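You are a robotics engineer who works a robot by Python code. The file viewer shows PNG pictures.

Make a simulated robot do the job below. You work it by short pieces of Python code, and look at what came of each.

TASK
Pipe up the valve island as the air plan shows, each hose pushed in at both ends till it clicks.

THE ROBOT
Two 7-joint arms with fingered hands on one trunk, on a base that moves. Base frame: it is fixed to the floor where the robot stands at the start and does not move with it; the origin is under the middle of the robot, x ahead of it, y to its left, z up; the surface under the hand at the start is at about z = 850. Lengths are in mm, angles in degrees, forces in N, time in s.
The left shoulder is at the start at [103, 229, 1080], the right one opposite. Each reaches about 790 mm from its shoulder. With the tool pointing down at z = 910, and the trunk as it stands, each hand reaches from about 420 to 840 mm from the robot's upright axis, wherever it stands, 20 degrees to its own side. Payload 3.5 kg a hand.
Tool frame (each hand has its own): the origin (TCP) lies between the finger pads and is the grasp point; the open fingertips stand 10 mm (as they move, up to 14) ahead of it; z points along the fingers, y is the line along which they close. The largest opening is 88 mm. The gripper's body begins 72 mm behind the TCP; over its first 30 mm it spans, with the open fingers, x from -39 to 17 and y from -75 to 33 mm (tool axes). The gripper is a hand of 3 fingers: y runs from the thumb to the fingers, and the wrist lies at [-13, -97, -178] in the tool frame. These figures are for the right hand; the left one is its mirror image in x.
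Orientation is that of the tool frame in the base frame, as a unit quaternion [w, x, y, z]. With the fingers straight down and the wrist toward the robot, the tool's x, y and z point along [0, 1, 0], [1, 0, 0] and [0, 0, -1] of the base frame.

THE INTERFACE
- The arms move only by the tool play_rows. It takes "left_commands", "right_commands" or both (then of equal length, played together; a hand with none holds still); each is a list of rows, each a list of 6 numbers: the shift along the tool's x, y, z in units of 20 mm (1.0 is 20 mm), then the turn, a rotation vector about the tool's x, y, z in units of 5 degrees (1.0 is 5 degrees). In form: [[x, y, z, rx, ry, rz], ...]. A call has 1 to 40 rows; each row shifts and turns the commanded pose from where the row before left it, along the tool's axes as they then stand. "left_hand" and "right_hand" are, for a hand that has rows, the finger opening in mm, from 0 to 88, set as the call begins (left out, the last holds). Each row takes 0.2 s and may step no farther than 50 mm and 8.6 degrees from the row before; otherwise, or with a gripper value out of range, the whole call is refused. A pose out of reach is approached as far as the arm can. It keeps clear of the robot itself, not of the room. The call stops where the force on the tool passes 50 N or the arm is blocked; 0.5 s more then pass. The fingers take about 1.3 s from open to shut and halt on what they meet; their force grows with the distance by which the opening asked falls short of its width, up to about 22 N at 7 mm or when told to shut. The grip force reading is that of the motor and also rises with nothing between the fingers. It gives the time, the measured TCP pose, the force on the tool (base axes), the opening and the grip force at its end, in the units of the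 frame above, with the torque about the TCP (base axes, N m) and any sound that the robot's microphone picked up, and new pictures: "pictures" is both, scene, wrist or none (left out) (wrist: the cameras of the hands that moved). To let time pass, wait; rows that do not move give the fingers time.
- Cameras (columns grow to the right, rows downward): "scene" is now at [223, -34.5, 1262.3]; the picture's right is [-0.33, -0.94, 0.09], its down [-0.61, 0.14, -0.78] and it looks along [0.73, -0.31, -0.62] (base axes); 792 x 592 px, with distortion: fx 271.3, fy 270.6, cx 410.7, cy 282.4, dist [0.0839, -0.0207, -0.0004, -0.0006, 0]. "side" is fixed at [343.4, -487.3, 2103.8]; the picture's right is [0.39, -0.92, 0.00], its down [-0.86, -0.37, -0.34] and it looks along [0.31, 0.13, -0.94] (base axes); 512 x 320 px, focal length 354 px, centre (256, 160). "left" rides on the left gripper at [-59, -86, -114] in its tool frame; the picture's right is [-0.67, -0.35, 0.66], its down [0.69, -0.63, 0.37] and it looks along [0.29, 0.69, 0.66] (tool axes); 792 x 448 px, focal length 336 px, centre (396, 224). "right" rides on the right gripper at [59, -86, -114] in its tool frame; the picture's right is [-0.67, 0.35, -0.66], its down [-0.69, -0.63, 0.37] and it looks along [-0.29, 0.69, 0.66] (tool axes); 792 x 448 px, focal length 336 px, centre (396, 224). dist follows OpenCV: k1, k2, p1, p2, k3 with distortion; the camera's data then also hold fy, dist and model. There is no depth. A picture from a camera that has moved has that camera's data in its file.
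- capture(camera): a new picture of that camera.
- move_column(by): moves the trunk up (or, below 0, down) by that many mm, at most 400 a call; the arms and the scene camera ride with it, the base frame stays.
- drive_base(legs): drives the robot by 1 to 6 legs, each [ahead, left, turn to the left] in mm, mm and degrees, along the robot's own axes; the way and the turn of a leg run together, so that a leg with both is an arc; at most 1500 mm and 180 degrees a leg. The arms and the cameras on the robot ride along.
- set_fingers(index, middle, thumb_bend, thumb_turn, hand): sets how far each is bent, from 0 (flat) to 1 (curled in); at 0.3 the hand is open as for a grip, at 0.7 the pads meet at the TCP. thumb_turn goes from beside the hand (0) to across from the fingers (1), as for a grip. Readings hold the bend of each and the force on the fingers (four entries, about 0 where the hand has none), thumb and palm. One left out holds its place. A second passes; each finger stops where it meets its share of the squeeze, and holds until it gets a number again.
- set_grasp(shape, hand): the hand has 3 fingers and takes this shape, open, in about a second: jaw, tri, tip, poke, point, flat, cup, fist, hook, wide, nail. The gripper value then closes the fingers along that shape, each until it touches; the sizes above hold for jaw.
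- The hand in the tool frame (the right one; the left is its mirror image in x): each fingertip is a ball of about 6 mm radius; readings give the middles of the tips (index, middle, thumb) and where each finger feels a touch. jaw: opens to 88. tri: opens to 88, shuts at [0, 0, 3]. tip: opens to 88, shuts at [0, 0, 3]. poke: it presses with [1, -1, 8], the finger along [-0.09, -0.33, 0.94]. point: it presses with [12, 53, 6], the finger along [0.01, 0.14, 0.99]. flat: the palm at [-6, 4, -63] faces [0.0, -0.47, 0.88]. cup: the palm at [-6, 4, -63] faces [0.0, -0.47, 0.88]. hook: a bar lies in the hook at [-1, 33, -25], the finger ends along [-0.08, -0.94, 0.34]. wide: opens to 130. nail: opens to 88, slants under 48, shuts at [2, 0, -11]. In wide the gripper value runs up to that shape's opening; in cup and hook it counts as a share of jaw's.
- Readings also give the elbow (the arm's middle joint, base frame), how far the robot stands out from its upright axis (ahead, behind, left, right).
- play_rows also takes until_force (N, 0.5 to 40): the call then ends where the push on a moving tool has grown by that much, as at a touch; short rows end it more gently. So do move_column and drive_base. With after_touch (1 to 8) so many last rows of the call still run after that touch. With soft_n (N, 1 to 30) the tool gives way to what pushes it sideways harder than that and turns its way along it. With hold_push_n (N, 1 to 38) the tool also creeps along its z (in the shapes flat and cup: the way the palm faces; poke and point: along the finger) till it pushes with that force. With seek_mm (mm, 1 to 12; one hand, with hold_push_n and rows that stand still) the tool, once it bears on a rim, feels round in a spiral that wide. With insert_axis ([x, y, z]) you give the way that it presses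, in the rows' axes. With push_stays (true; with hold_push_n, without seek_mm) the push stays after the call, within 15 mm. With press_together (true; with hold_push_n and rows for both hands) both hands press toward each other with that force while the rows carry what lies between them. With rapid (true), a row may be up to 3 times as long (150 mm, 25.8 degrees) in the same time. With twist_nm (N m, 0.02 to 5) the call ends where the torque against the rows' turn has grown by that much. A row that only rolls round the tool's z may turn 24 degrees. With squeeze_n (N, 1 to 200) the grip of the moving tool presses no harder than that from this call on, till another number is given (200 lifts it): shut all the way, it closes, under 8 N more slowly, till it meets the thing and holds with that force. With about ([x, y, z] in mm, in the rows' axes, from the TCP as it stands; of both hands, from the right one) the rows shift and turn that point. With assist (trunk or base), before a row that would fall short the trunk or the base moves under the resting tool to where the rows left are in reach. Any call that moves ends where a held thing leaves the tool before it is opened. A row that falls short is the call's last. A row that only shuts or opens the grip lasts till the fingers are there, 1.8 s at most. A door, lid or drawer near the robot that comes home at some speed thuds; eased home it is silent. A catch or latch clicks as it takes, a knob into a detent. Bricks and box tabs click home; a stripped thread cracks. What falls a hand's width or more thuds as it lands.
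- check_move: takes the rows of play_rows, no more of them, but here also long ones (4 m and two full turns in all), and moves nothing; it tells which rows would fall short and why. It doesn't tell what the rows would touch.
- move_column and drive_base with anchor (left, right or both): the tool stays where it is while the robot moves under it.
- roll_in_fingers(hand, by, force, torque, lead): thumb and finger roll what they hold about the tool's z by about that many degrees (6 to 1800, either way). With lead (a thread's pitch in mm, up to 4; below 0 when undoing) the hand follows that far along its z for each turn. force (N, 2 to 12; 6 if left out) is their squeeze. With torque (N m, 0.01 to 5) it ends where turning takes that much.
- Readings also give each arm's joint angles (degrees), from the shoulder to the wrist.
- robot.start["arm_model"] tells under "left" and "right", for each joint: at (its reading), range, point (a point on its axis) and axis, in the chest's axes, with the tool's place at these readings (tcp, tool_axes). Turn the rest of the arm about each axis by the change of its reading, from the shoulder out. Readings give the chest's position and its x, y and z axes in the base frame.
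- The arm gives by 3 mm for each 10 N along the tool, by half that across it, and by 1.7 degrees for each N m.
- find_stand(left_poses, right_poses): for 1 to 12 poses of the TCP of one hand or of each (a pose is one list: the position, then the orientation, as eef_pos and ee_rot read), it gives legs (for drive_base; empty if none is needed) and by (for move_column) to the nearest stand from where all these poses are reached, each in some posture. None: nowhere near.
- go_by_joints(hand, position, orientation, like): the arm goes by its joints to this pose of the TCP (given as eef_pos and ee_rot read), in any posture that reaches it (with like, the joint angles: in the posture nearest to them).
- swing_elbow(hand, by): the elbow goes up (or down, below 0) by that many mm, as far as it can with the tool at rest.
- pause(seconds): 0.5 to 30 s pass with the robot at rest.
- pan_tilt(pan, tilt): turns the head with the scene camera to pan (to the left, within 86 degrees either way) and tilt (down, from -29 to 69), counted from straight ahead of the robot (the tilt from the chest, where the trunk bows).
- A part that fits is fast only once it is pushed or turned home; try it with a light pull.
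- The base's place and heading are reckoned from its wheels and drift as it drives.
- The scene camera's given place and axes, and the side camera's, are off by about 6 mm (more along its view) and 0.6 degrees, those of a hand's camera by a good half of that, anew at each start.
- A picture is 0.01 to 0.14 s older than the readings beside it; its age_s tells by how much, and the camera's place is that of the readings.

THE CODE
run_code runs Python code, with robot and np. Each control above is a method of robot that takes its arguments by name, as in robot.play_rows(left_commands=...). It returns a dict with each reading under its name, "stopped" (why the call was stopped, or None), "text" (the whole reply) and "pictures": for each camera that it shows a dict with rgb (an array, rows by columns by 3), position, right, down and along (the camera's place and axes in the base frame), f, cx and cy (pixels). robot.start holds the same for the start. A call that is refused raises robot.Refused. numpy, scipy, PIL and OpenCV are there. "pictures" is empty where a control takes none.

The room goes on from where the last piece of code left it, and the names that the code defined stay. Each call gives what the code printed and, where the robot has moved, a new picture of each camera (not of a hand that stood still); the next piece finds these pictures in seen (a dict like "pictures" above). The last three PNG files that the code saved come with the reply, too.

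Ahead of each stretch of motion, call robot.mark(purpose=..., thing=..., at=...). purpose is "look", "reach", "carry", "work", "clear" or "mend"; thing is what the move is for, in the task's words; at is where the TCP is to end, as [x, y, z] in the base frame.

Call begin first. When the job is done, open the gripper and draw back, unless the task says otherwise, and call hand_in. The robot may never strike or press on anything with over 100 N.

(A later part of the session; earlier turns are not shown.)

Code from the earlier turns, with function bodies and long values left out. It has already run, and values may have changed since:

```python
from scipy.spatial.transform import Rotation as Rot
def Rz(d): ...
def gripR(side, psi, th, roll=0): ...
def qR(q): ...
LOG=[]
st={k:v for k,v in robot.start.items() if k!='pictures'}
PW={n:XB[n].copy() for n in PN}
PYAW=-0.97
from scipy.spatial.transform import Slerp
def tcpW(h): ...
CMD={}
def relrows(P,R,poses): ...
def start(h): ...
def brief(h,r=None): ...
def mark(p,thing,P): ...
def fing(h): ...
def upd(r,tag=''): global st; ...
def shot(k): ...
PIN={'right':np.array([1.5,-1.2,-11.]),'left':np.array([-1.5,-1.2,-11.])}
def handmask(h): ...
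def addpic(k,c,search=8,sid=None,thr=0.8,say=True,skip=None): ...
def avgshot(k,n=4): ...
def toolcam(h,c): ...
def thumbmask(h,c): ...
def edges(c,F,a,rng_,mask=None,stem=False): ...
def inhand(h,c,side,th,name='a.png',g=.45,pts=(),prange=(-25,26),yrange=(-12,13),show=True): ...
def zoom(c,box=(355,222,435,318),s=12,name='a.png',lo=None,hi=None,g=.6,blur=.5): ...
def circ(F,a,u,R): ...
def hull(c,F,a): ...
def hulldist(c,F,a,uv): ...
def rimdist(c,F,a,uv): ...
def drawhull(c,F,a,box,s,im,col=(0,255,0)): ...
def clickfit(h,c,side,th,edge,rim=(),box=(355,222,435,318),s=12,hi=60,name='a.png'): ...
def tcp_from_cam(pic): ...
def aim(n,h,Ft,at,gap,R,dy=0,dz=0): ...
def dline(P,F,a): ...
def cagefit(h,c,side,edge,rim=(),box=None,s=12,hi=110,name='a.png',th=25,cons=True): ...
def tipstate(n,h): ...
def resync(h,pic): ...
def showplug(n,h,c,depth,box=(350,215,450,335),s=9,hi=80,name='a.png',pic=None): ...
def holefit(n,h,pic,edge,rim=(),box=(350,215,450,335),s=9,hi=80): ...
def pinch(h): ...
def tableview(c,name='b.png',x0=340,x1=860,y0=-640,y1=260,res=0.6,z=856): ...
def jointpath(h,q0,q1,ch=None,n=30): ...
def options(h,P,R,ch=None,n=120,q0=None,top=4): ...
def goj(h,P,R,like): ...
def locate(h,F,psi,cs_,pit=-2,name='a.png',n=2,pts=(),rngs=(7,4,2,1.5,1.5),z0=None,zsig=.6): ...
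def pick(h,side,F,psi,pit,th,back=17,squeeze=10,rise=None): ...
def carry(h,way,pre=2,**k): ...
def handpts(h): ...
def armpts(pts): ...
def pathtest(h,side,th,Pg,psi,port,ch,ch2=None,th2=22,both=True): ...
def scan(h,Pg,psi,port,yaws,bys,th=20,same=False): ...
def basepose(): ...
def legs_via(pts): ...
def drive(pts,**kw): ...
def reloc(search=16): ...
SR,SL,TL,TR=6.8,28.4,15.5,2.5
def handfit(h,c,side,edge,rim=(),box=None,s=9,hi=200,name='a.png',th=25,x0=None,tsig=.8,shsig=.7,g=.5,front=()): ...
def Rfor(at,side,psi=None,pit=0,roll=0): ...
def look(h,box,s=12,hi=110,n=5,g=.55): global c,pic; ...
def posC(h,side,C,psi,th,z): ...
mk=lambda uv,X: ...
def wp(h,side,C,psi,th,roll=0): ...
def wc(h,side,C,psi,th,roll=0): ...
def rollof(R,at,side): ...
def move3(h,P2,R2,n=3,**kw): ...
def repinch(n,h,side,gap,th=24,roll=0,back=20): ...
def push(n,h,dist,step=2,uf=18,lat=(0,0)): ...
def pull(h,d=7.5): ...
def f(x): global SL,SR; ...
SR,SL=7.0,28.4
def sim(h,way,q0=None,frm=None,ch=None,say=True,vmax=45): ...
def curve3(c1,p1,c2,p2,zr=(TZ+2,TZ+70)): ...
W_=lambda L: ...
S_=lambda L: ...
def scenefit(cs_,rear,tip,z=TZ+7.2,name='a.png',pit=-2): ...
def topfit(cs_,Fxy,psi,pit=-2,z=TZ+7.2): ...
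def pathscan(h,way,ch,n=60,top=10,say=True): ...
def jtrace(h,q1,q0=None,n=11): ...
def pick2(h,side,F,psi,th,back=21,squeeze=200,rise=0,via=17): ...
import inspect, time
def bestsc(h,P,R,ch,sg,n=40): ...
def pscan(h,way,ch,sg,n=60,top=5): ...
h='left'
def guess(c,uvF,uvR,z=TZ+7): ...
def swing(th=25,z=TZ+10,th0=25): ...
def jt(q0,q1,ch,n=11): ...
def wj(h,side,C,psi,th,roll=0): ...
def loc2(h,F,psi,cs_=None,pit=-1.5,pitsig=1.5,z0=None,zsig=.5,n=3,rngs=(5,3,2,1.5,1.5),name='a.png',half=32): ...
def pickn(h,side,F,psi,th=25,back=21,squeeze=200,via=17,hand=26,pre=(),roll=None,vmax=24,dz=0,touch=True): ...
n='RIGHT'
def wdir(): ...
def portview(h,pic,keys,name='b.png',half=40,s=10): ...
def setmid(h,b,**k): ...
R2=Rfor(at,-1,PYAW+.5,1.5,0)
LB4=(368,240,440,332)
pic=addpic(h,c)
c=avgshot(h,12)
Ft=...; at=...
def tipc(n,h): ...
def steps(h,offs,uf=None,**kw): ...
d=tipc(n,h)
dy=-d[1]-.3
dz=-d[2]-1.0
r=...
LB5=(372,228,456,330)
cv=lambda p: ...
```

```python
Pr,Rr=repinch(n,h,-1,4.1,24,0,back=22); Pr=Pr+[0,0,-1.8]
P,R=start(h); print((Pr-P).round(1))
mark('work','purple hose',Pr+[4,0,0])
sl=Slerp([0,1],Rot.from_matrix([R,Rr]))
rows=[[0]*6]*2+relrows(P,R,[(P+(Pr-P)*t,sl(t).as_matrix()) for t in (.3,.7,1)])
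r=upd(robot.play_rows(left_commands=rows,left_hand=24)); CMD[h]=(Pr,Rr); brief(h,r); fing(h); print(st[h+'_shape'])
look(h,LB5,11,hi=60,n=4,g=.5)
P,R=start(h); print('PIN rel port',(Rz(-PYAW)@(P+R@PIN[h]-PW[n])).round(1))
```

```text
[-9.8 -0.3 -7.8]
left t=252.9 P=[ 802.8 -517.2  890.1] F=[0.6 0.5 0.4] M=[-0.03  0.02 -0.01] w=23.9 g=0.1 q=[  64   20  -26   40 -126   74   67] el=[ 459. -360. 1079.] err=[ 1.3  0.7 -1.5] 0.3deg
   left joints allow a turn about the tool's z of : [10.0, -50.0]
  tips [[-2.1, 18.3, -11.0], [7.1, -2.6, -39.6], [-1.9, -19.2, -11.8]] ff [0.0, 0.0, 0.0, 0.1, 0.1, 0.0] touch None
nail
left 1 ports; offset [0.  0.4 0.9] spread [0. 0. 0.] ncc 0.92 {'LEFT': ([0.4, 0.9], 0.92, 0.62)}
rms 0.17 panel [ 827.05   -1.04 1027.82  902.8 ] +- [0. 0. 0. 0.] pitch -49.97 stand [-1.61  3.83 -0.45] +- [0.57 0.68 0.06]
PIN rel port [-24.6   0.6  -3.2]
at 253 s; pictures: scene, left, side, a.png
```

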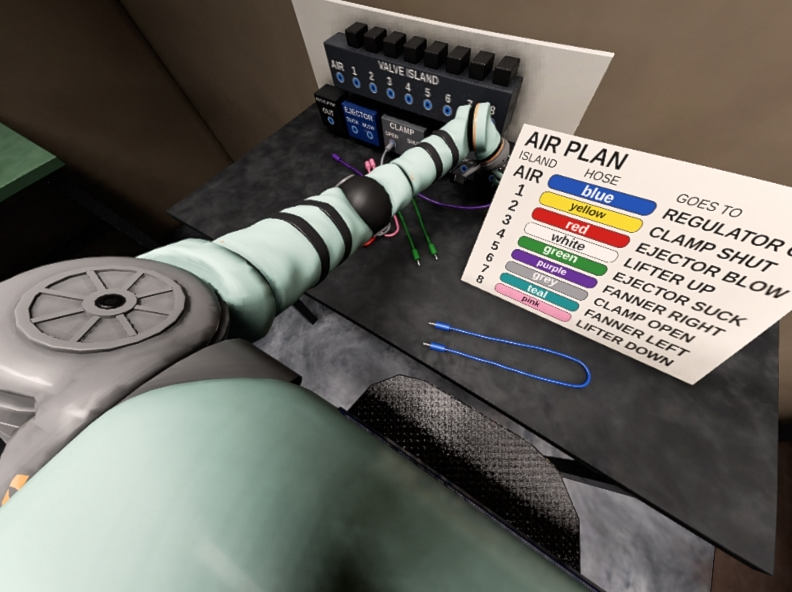

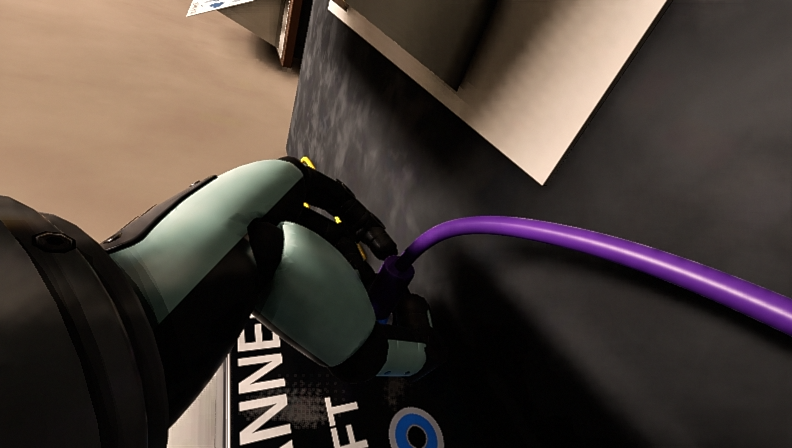

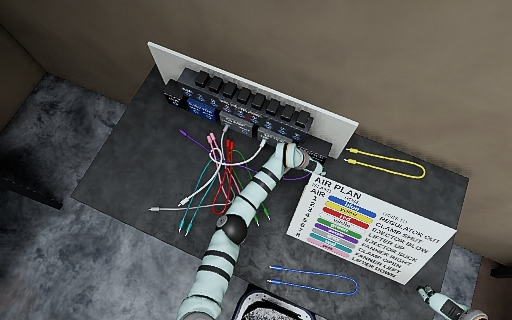

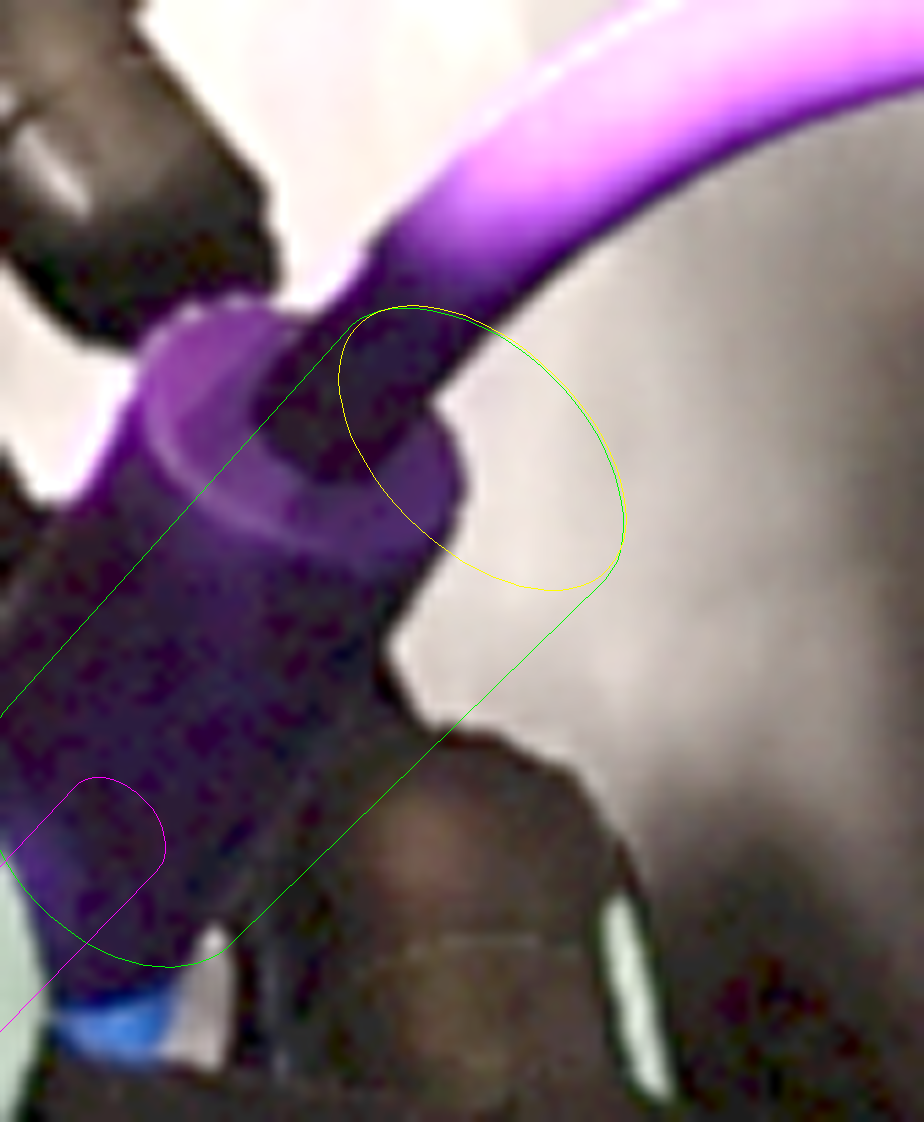

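```python
r=upd(robot.play_rows(left_commands=[[0]*6]*4,left_hand=0,squeeze_n=20)); brief(h,r); fing(h)
r=push(n,h,10,step=2,uf=20,lat=(0,1.5))
```

```text
left t=255.6 P=[ 802.5 -517.3  890.3] F=[ 0.1 -0.9 -0.9] M=[0.03 0.01 0.01] w=5.6 g=18.6 q=[  64   20  -26   40 -126   74   68] el=[ 458. -359. 1078.] err=[-0.5  0.   0.1] 0.1deg
   left_mean force : [0.23, -0.14, -0.1]
   left_touch : [[-2.8, 3.5, -12.5], None, [-1.3, -8.5, -12.5]]
   right_mean force : [0.02, 0.03, -0.01]
   left joints allow a turn about the tool's z of : [10.0, -50.0]
  tips [[-2.5, 7.3, -10.3], [7.2, -1.6, -49.1], [-2.4, -12.3, -11.9]] ff [14.9, 0.0, 0.0, 0.0, 14.5, 0.1] touch [[-2.8, 3.5, -12.5], None, [-1.3, -8.5, -12.5]]
left t=257.0 P=[ 807.1 -517.8  891.3] F=[-18.8  -0.8  -5.9] M=[ 0.   -0.27 -0.03] w=6.2 g=19.7 q=[  67   18  -25   33 -125   73   64] el=[ 468. -369. 1092.] err=[-5.9 -0.3 -0.4] 0.2deg
   left_touch : [[-1.9, 3.6, -11.6], None, [-4.5, -7.7, -14.6]]
   left joints allow a turn about the tool's z of : [0.0, -50.0]
  tips [[-3.2, 6.4, -10.4], [7.2, -1.6, -49.1], [-4.9, -11.4, -13.7]] ff [21.4, 0.0, 0.0, 0.0, 17.2, 0.0] touch [[-1.9, 3.6, -11.6], None, [-4.5, -7.7, -14.6]]
at 257 s; pictures: scene, left, side
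```

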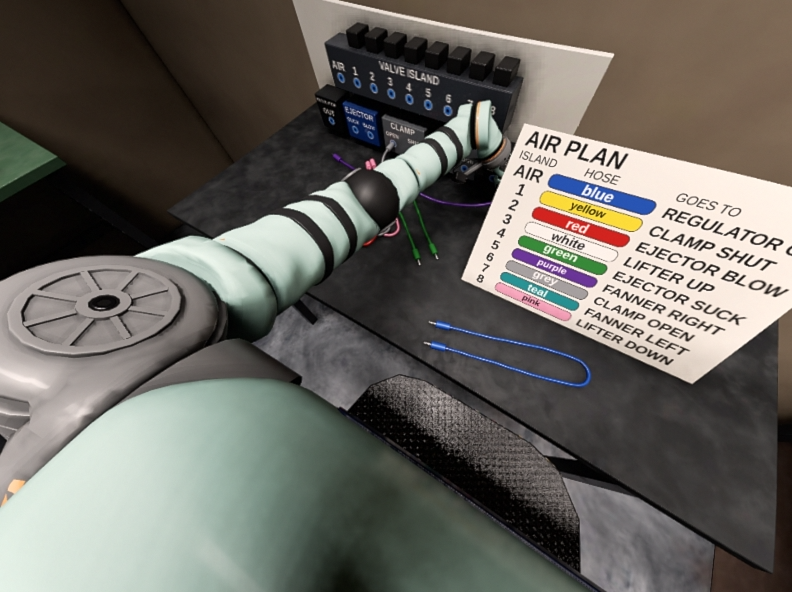

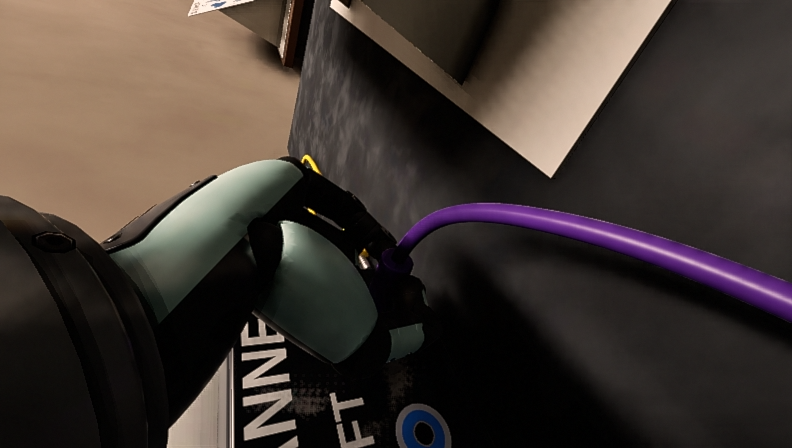

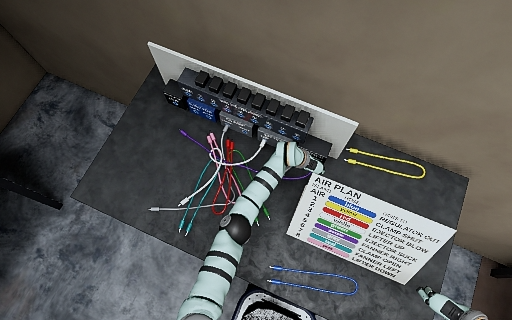

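```python
print(r['text'][:900]); print([k for k in r.keys()])
look(h,LB5,11,hi=60,n=8,g=.5); LB6=(355,232,435,334); zoom(c,LB6,11,'a.png',hi=60,g=.5)
```

```text
t: 257.0
left_eef_pos: [807.8, -516.4, 891.3]
left_ee_rot: [0.001, 0.978, -0.005, 0.21]
left_ft_force: [-18.8, -0.8, -5.9]
left_moment: [0.0, -0.27, -0.03]
left_gripper_width: 6.2
left_grip_force: 19.7
left_shape: nail
left_bend: [0.75, 1.0, 0.5, 1.0]
left_finger forces: [21.4, 0.0, 0.0, 0.0, 17.2, 0.0]
left_fingertips: [[-3.2, 6.4, -10.4], [7.2, -1.6, -49.1], [-4.9, -11.4, -13.7]]
left_touch: [[-1.9, 3.6, -11.6], -, [-4.5, -7.7, -14.6]]
left_joint angles: [66.9, 18.4, -25.4, 33.4, -125.0, 73.3, 63.9]
left_elbow: [467.6, -370.3, 1092.1]
right_eef_pos: [506.1, -901.7, 1140.4]
right_ee_rot: [0.176, 0.11, 0.978, -0.019]
right_ft_force: [-0.7, 0.1, -0.4]
right_moment: [-0.01, 0.02, -0.04]
right_gripper_width: 23.9
right_grip_force: 0.0
right_shape: nail
right_bend: [0.7, 0.93, 0.5, 1.0]
right_finger forces: [0.1, 0.0, 0.0, 0.1, 0.0, 0.0]
right_fingertips: [[1.3, 18.4, -10.4], [-8.7, -2.9, -4
['stopped', 'text', 't', 'left_eef_pos', 'left_ee_rot', 'left_ft_force', 'left_moment', 'left_gripper_width', 'left_grip_force', 'left_shape', 'left_bend', 'left_finger forces', 'left_fingertips', 'left_touch', 'left_joint angles', 'left_elbow', 'right_eef_pos', 'right_ee_rot', 'right_ft_force', 'right_moment', 'right_gripper_width', 'right_grip_force', 'right_shape', 'right_bend', 'right_finger forces', 'right_fingertips', 'right_joint angles', 'right_elbow', "left joints allow a turn about the tool's z of", 'trunk travel left (down, up)', 'robot x, y, heading', 'stands out', 'chest position', 'chest axes', 'head pan, tilt', 'pictures']
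left 1 ports; offset [-0.  -0.7  0. ] spread [0. 0. 0.] ncc 0.89 {'LEFT': ([-0.7, 0.0], 0.89, 0.68)}
rms 0.17 panel [ 827.05   -1.04 1027.82  902.8 ] +- [0. 0. 0. 0.] pitch -49.97 stand [-1.59  3.84 -0.44] +- [0.55 0.68 0.06]
at 257 s; pictures: a.png
```

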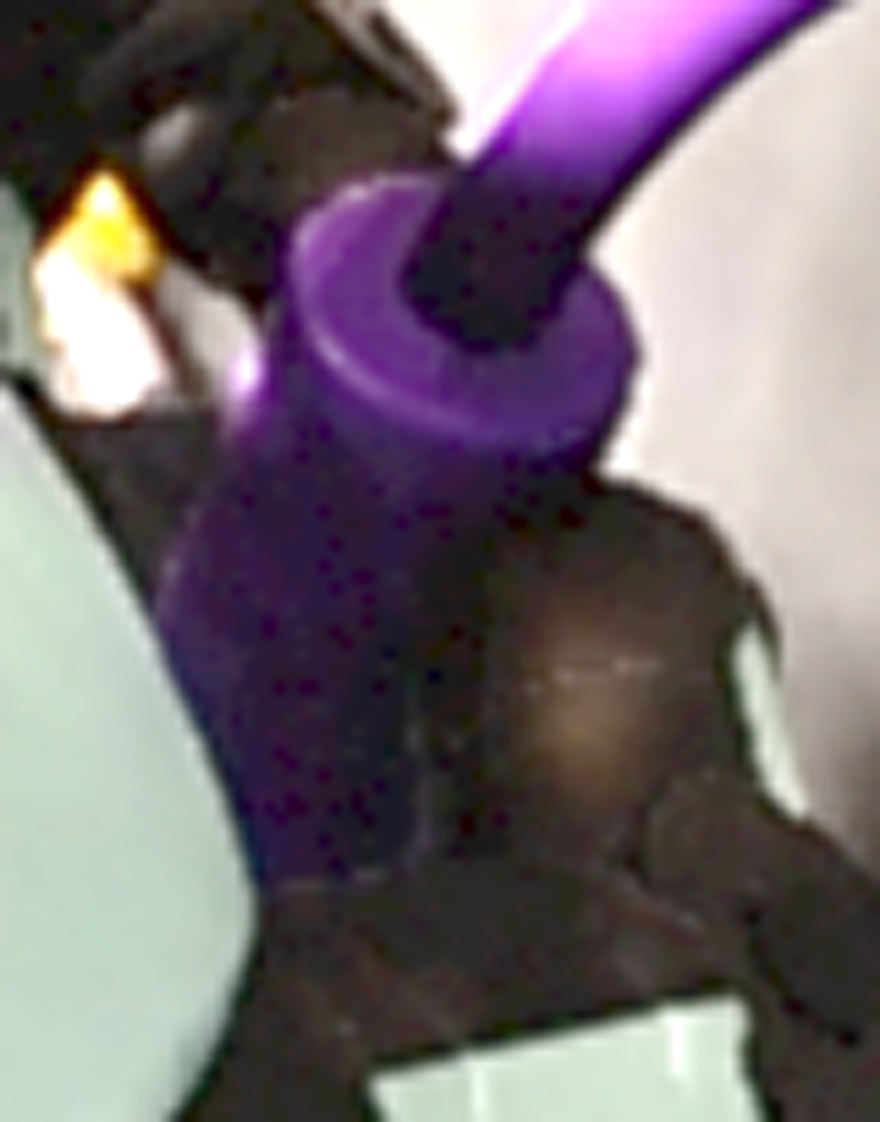

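```python
Fw,aw=holefit(n,h,pic,[(155,610),(200,490),(245,365),(272,295),(293,235),(330,192),(385,172),(440,175),(595,270),(630,320),(640,365),(625,420),(603,465)],[(300,290),(330,350),(390,405),(470,442),(550,450)],box=LB6,s=11,hi=60)
P,R=tcpW(h); print('force',st[h+'_ft_force'],'moment',st[h+'_moment'])
F_=np.array(st[h+'_ft_force']); M_=np.array(st[h+'_moment']); print('line of force rel TCP',np.cross(F_,M_)/(F_@F_)*1000, 'PIN rel TCP',R@PIN[h])
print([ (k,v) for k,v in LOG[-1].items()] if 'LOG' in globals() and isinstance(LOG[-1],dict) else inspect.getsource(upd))
```

```text
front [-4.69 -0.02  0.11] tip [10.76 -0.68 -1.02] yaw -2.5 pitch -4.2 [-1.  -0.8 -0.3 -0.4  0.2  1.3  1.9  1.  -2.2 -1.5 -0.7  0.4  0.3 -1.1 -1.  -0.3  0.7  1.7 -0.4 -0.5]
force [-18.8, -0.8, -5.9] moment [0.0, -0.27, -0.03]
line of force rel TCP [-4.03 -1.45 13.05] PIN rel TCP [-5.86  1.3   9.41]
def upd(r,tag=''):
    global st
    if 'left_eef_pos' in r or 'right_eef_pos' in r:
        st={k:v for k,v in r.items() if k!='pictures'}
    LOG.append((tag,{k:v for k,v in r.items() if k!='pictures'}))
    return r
at 257 s; pictures: a.png
```

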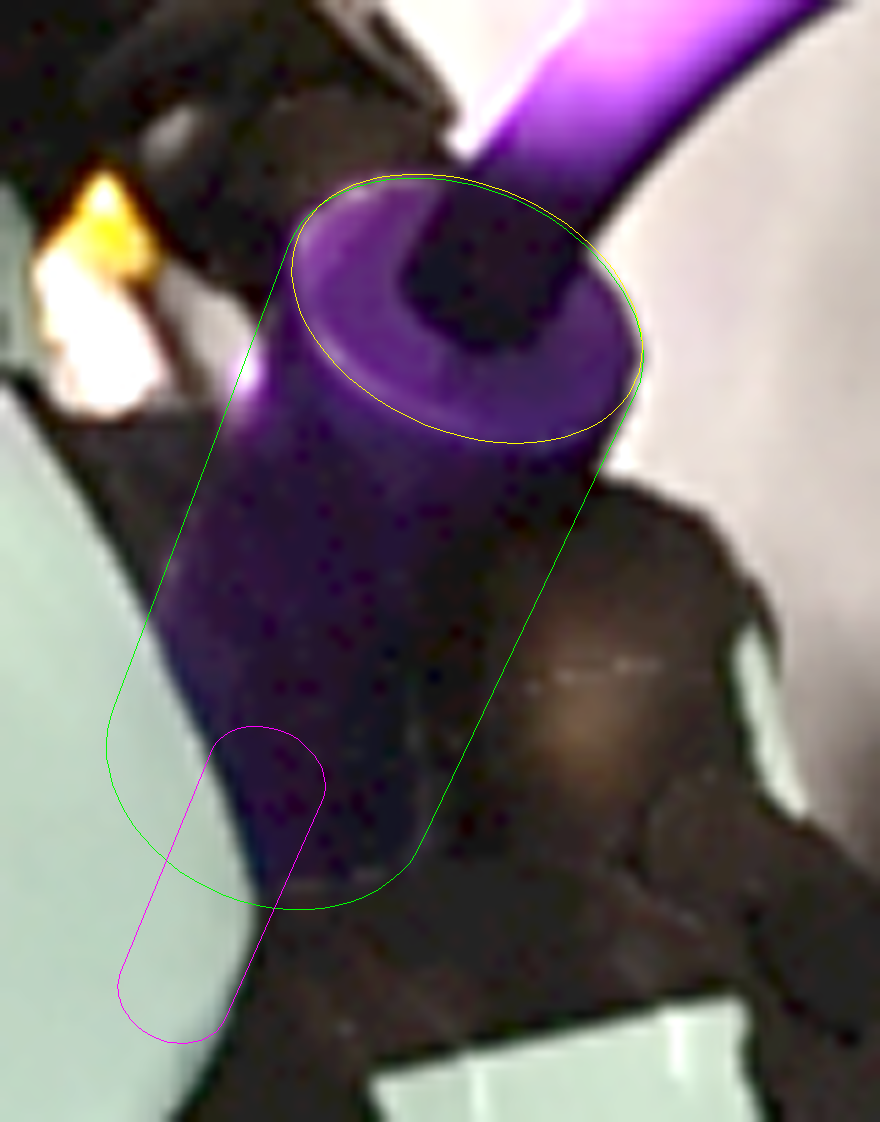

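```python
r=steps(h,[(0,-.3,-1.6),(0.3,-.6,-3),(1,-.6,-3.2)])
```

```text
left t=257.8 P=[ 807.9 -518.3  889.5] F=[-14.8  -1.2   0.5] M=[-0.02 -0.23 -0.03] w=6.2 g=20.2 q=[  68   18  -25   31 -124   73   63] el=[ 466. -374. 1092.] err=[-1.7 -0.1  1.5] 0.1deg
   left_touch : [[-3.0, 3.6, -11.9], None, [-4.6, -6.9, -15.1]]
   left joints allow a turn about the tool's z of : [0.0, -50.0]
  tips [[-3.0, 7.1, -11.0], [7.2, -1.6, -49.1], [-4.9, -11.4, -13.7]] ff [18.7, 0.0, 0.1, 0.0, 16.7, 0.0] touch [[-3.0, 3.6, -11.9], None, [-4.6, -6.9, -15.1]]
at 258 s; pictures: scene, side
```

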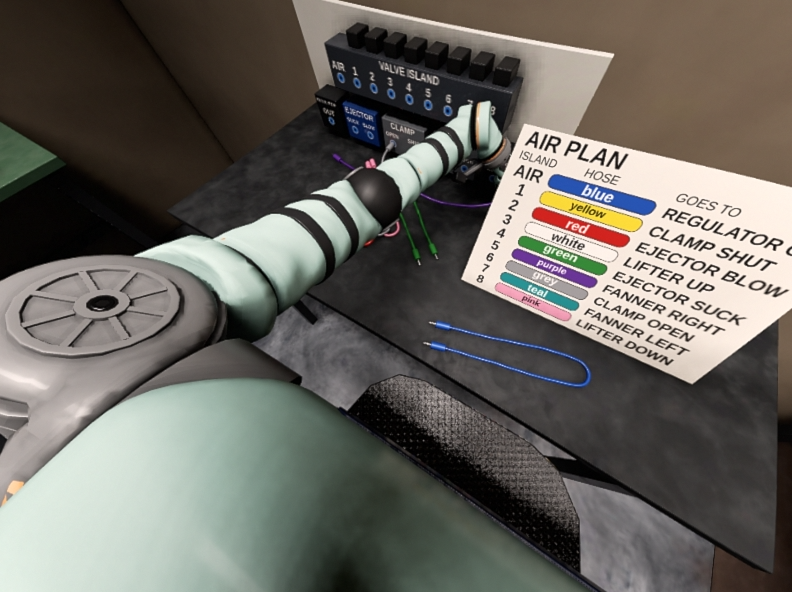

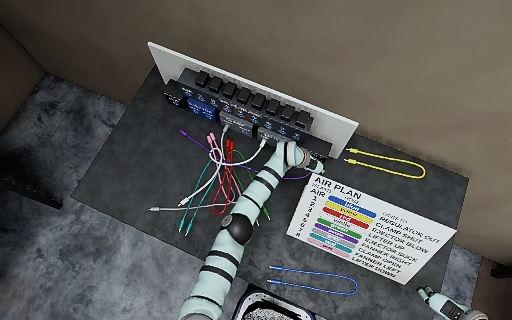

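```python
r=steps(h,[(1.5,0,0),(3,0,0),(4.5,0,-.2),(6,0,-.4)],uf=14)
```

```text
left t=259.0 P=[ 817.7 -517.4  884.9] F=[-8.3 -0.2 -4.7] M=[ 0.01 -0.22 -0.05] w=0.0 g=20.3 q=[  72   16  -24   22 -122   71   57] el=[ 476. -391. 1110.] err=[ 2.2  1.  -2.7] 0.1deg
   left_touch : [[-3.8, -1.5, -9.8], [9.0, 20.8, -25.4], None]
   left joints allow a turn about the tool's z of : [0.0, -50.0]
  tips [[-4.5, 0.2, -11.3], [7.2, -1.6, -49.1], [-4.2, -7.4, -11.9]] ff [22.5, 2.1, 0.1, 0.1, 0.0, 0.0] touch [[-3.8, -1.5, -9.8], [9.0, 20.8, -25.4], None]
at 259 s; pictures: scene, left, side
```

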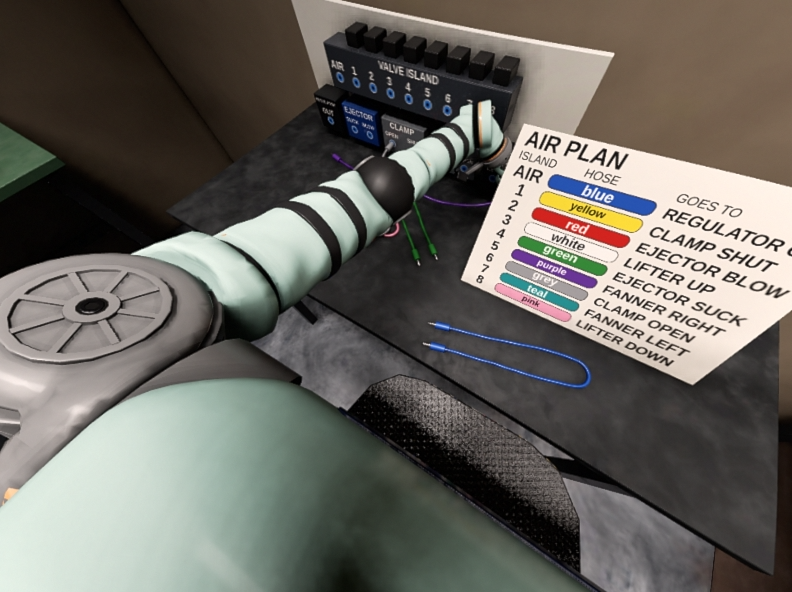

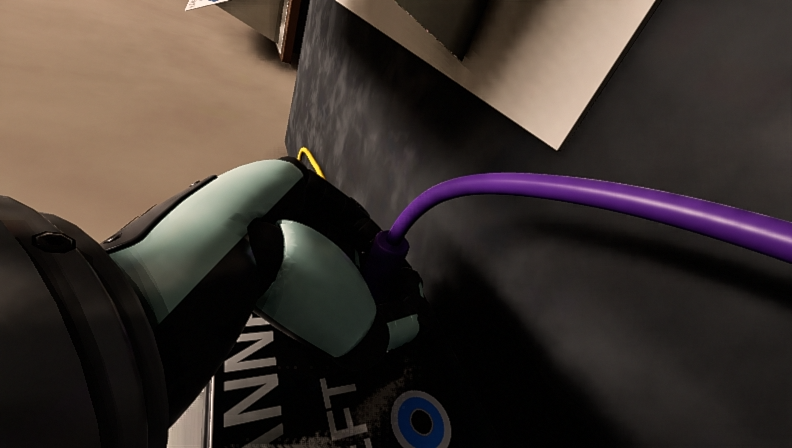

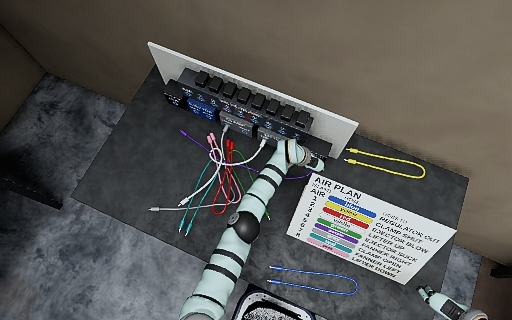

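```python
look(h,LB5,11,hi=60,n=8,g=.5); LB7=(345,215,430,320); zoom(c,LB7,10,'a.png',hi=50,g=.5)
for tag,l in LOG:
    for k,v in l.items():
        if 'sound' in k.lower() or 'heard' in k.lower() or 'micro' in k.lower(): print(l.get('t'),k,v,[l.get(x+'_ft_force') for x in ('left','right')])
```

```text
left 1 ports; offset [0.  0.7 1.4] spread [0. 0. 0.] ncc 0.88 {'LEFT': ([0.7, 1.4], 0.88, 0.84)}
rms 0.17 panel [ 827.05   -1.04 1027.82  902.8 ] +- [0. 0. 0. 0.] pitch -49.97 stand [-1.77  3.89 -0.45] +- [0.53 0.68 0.06]
18.4 heard thud [[0.7, 0.1, 0.8], [-0.4, 0.5, 1.0]]
59.6 heard snap [[1.0, -1.0, -0.5], [-9.5, 1.5, -2.6]]
155.1 heard snap [[-10.0, 0.5, 0.5], [-0.6, 0.8, 0.1]]
at 259 s; pictures: a.png
```

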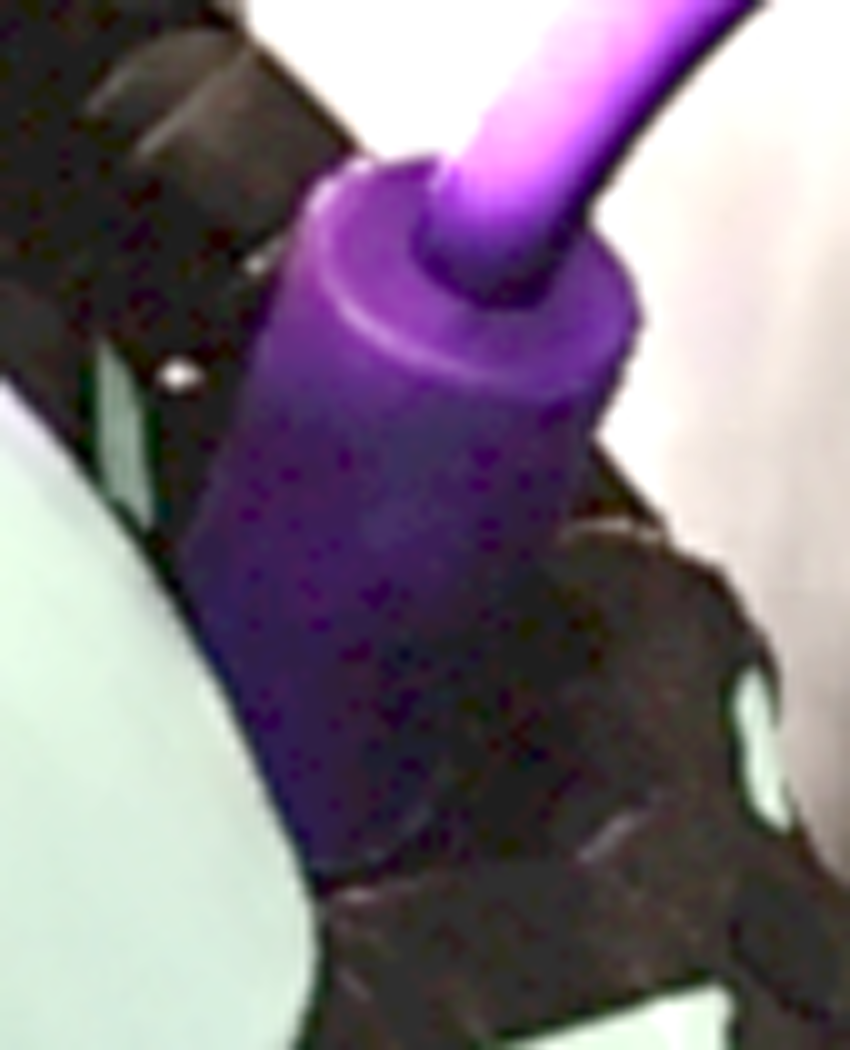

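```python
Fw,aw=holefit(n,h,pic,[(178,560),(225,425),(265,320),(305,210),(350,162),(400,155),(440,158),(595,220),(632,275),(642,320),(625,375),(598,435),(562,525),(340,872),(400,845)],[(318,250),(345,305),(410,358),(490,388),(560,392)],box=LB7,s=10,hi=50)
```

```text
front [-1.83  0.21 -0.07] tip [13.65 -0.12 -0.75] yaw -1.2 pitch -2.5 [-0.5  0.2 -0.1  0.1  1.2  0.1 -0.8  0.8 -0.2 -0.8 -0.7 -0.5  0.7  0.4 -0.1 -1.3 -0.4  0.2  0.5  0.8  0.2 -0.3]
at 259 s; pictures: a.png
```

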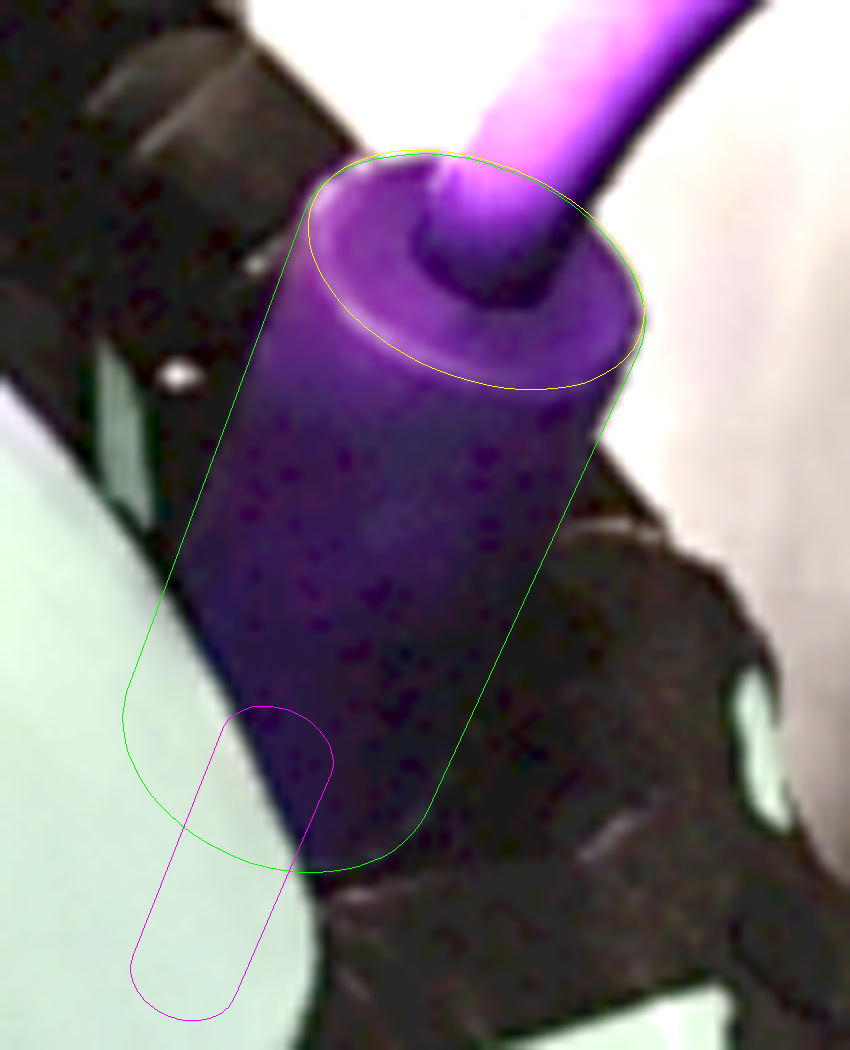

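```python
def behind(n,h,side,gap,th=24,roll=0,dy=0,dz=0,clear_=7.5):
    R2=gripR(side,PYAW,th,roll); return PW[n]+Rz(PYAW)@[-gap-SL-clear_,dy,dz]-R2@PIN[h],R2
Pr,Rr=behind(n,h,-1,1.8,24,0,dy=.6,dz=-.3)
P,R=start(h); print((Pr-P).round(1))
sl=Slerp([0,1],Rot.from_matrix([R,Rr]))
rows=relrows(P,R,[(P+[-3,0,1],R),(P+[-4,0,1],R)]+[(P+(Pr-P)*t,sl(t).as_matrix()) for t in (.45,.8,1)])
r=upd(robot.play_rows(left_commands=rows,left_hand=20)); CMD[h]=(Pr,Rr); brief(h,r); fing(h)
look(h,LB5,11,hi=60,n=5,g=.5); zoom(c,LB6,11,'a.png',hi=60,g=.5)
P,R=start(h); print('PIN rel port',(Rz(-PYAW)@(P+R@PIN[h]-PW[n])).round(1))
```

```text
[-28.1   0.8   7.9]
left t=261.2 P=[ 791.4 -517.5  897.5] F=[ 0.9 -0.2  0.1] M=[-0.03 -0.02 -0.03] w=21.1 g=0.0 q=[  62   22  -27   47 -127   75   72] el=[ 450. -345. 1069.] err=[ 1.5 -0.3  4.4] 0.1deg
   left joints allow a turn about the tool's z of : [20.0, -50.0]
  tips [[-2.3, 15.8, -9.8], [6.6, -2.6, -39.7], [-1.3, -17.5, -10.4]] ff [0.1, 0.0, 0.0, 0.1, 0.0, 0.0] touch None
left 1 ports; offset [0.  0.3 0.2] spread [0. 0. 0.] ncc 0.91 {'LEFT': ([0.3, 0.2], 0.91, 0.5)}
rms 0.17 panel [ 827.05   -1.04 1027.82  902.8 ] +- [0. 0. 0. 0.] pitch -49.97 stand [-1.79  3.89 -0.45] +- [0.52 0.68 0.06]
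PIN rel port [-36.4   1.1   2.7]
at 261 s; pictures: scene, left, side, a.png
```

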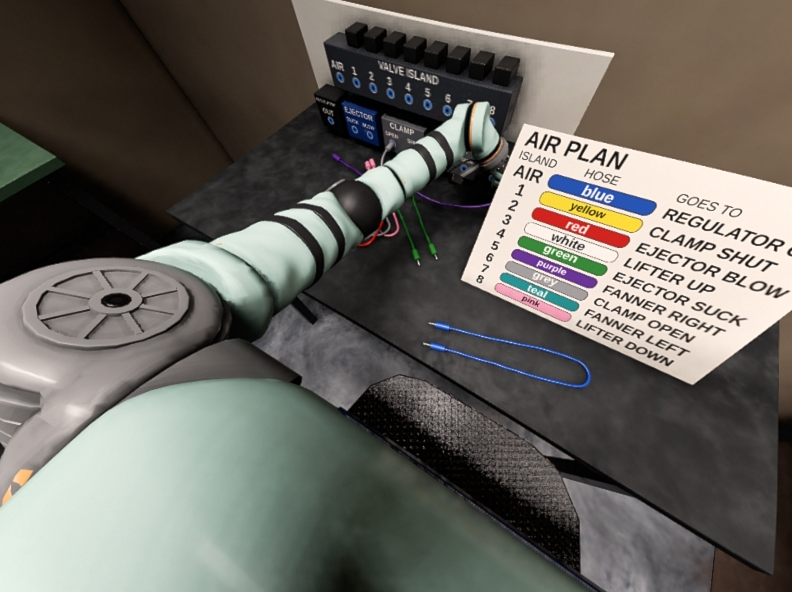

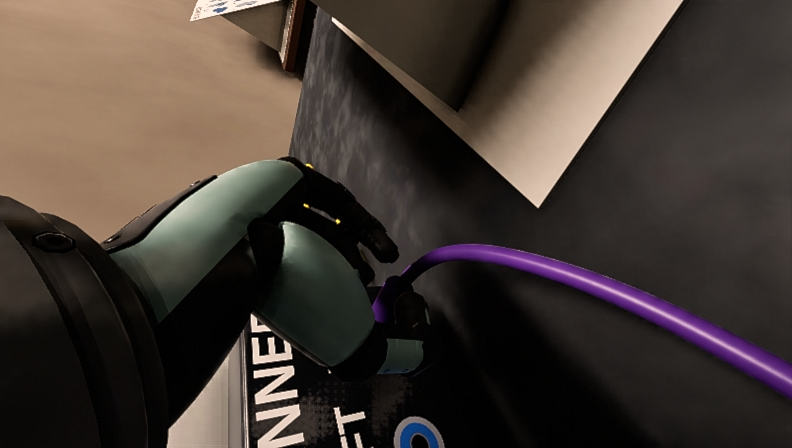

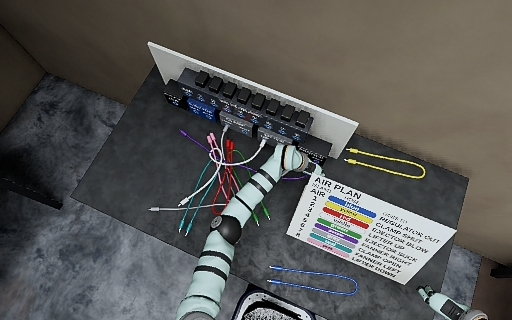

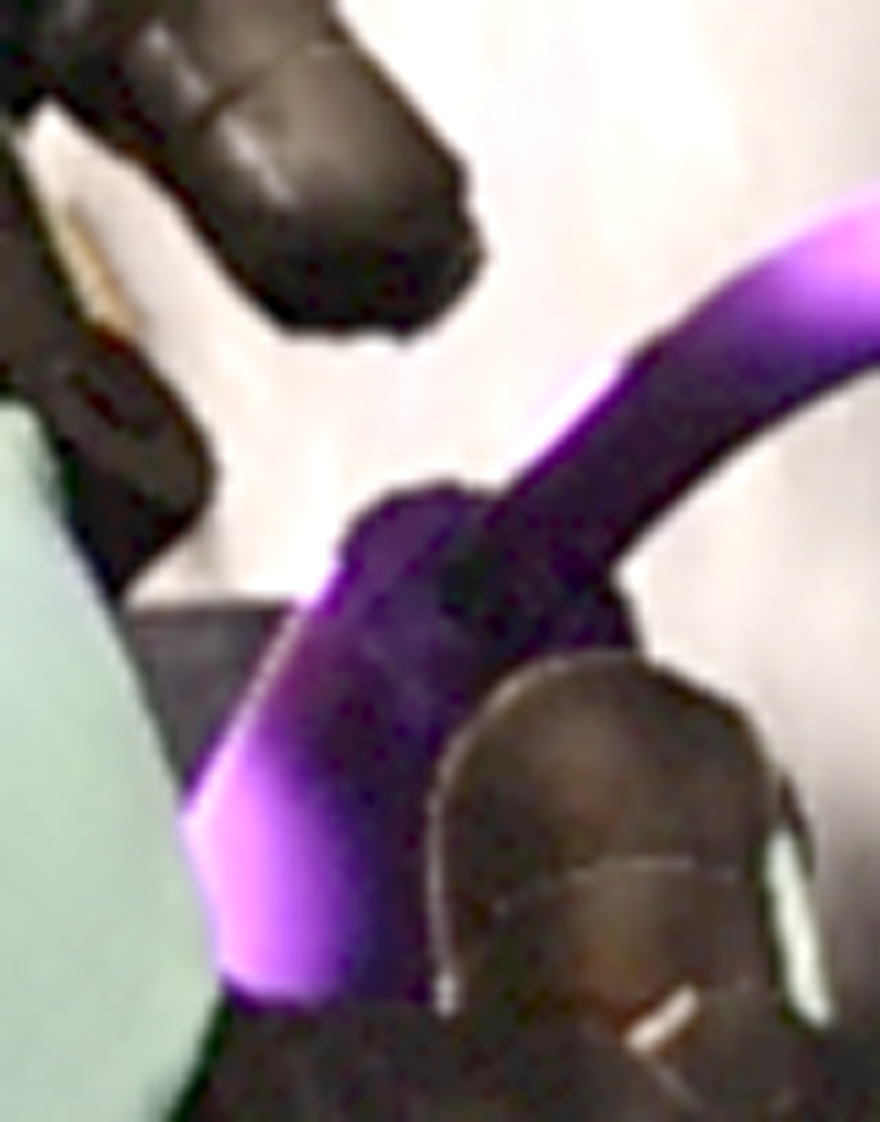

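```python
P,R=start(h); P1=P+Rz(PYAW)@[-1.5,-.2,-4.4]
r=upd(robot.play_rows(left_commands=relrows(P,R,[(P1,R)])+[[0]*6]*2,left_hand=2,squeeze_n=20)); CMD[h]=(P1,R); brief(h,r); fing(h)
look(h,LB5,11,hi=60,n=4,g=.5); zoom(c,LB6,11,'a.png',hi=60,g=.5)
P,R=start(h); print('PIN rel port',(Rz(-PYAW)@(P+R@PIN[h]-PW[n])).round(1))
```

```text
left t=262.3 P=[ 789.6 -516.9  892.7] F=[ 0.   2.  -0.3] M=[-0.01 -0.01 -0.01] w=5.2 g=6.2 q=[  61   22  -27   48 -127   75   72] el=[ 449. -345. 1067.] err=[-0.2 -0.   1. ] 0.1deg
   left_mean force : [0.23, 0.07, -0.23]
   right_mean force : [0.03, -0.07, -0.02]
   left joints allow a turn about the tool's z of : [20.0, -50.0]
  tips [[-3.0, 8.9, -9.8], [6.6, -2.6, -39.7], [-1.7, -10.8, -11.2]] ff [0.0, 0.0, 0.1, 0.0, 0.0, 0.0] touch None
left no ports
PIN rel port [-37.6   1.2  -1.2]
at 262 s; pictures: scene, left, side, a.png
```

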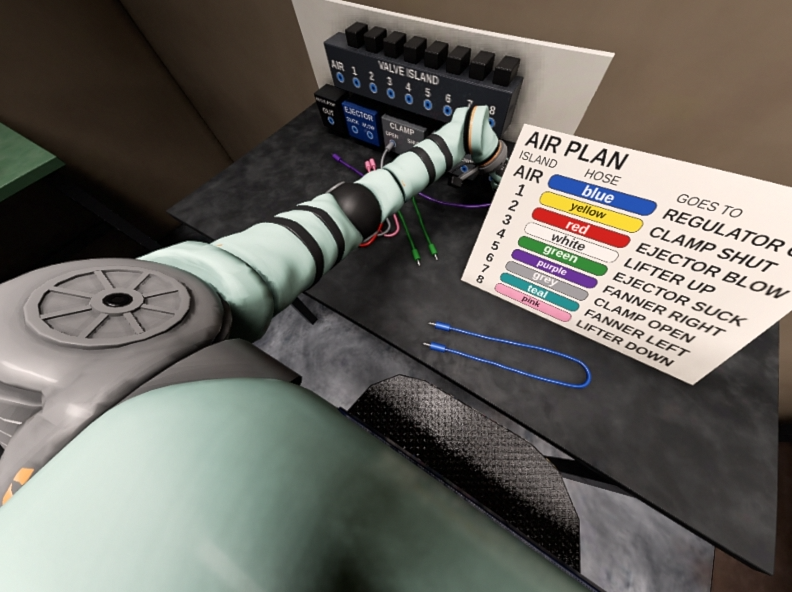

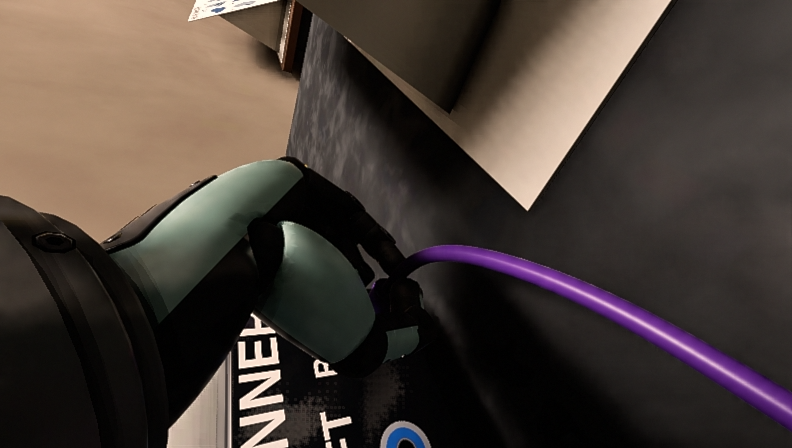

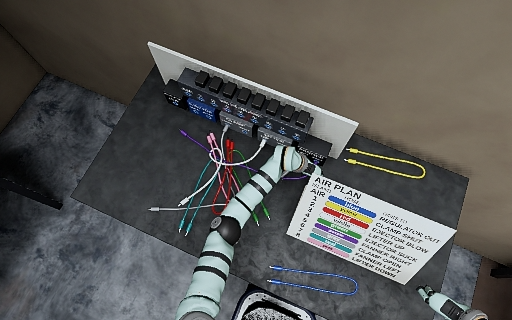

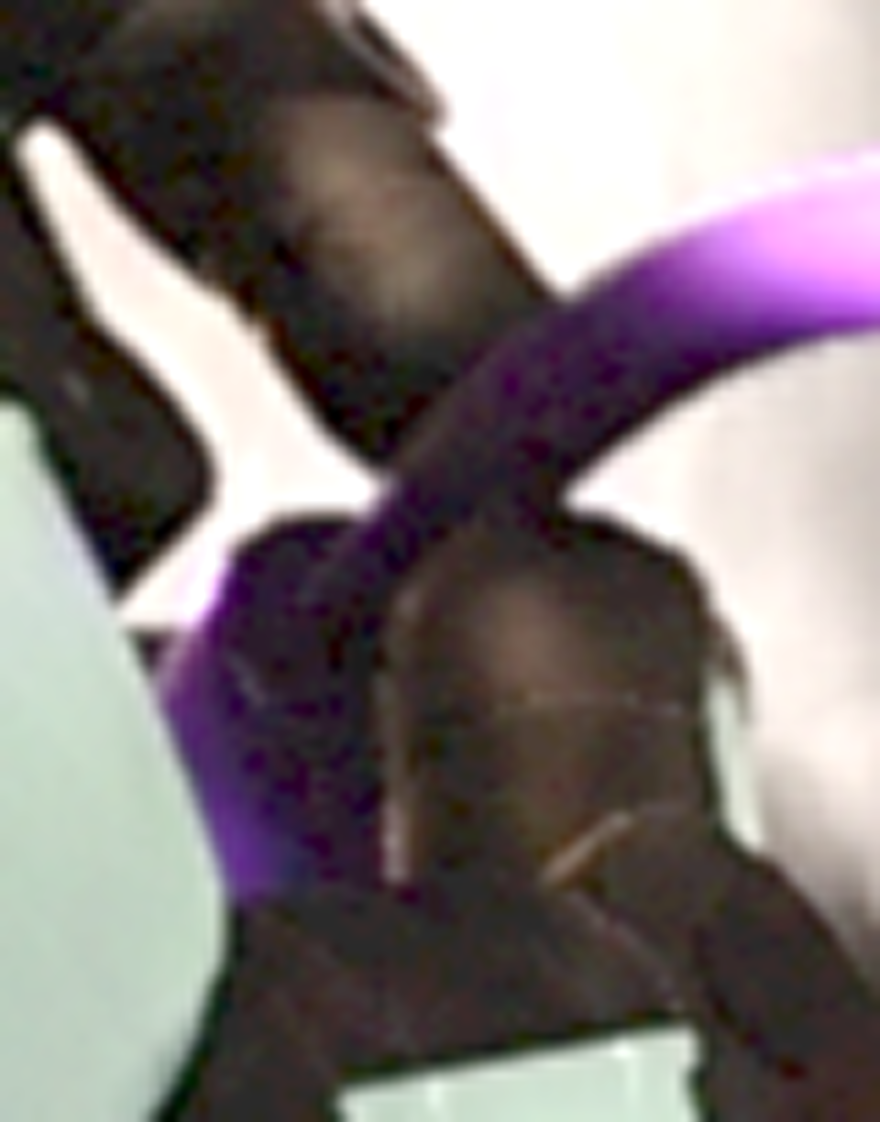

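```python
r=steps(h,[(0,0,0),(0,0,0),(.5,0,0)])
```

```text
left t=263.6 P=[ 790.3 -517.3  893.1] F=[-0.6  1.7  0.3] M=[ 0.    0.02 -0.02] w=3.2 g=3.3 q=[  61   22  -27   48 -127   75   72] el=[ 451. -344. 1065.] err=[-0.3 -0.8  1. ] 0.2deg
   left joints allow a turn about the tool's z of : [20.0, -50.0]
  tips [[-2.8, 6.2, -9.9], [6.7, -3.0, -47.3], [-3.2, -10.2, -11.0]] ff [0.0, 0.0, 0.1, 0.0, 0.1, 0.0] touch None
at 264 s; pictures: scene, side
```

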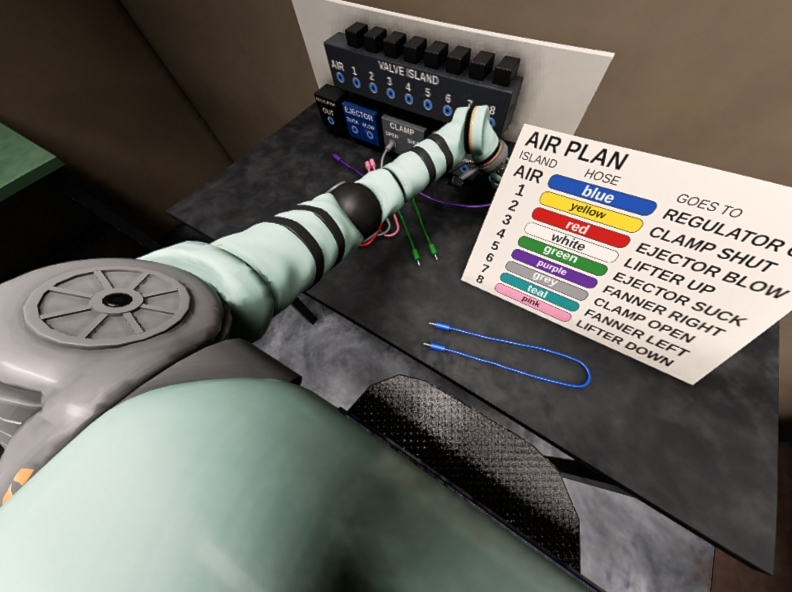

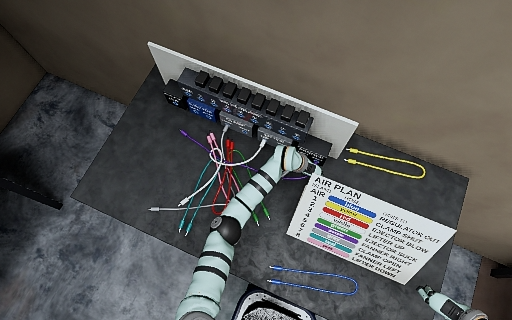

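```python
r=steps(h,[(1.5,-.2,0),(3,-.4,.3),(4.5,-.6,.5),(6,-.6,.6),(7.5,-.6,.6),(9,-.6,.6),(10.5,-.6,.6)],uf=24); print('heard',r.get('heard'))
```

```text
left t=265.5 P=[ 796.1 -519.2  892.9] F=[-17.1   0.9  -0.5] M=[ 0.04 -0.19 -0.02] w=3.3 g=5.3 q=[  64   20  -27   42 -126   74   69] el=[ 459. -354. 1077.] err=[-4.9 -1.9  0.2] 0.3deg
   left_touch : [[1.5, 2.4, -6.1], None, [2.1, -7.8, -9.7]]
   left joints allow a turn about the tool's z of : [10.0, -50.0]
   heard : snap
  tips [[-2.8, 6.8, -10.8], [6.0, -2.0, -49.0], [-3.3, -10.4, -12.1]] ff [7.2, 0.0, 0.0, 0.1, 0.6, 0.1] touch [[1.5, 2.4, -6.1], None, [2.1, -7.8, -9.7]]
heard snap
at 265 s; pictures: scene, left, side
```

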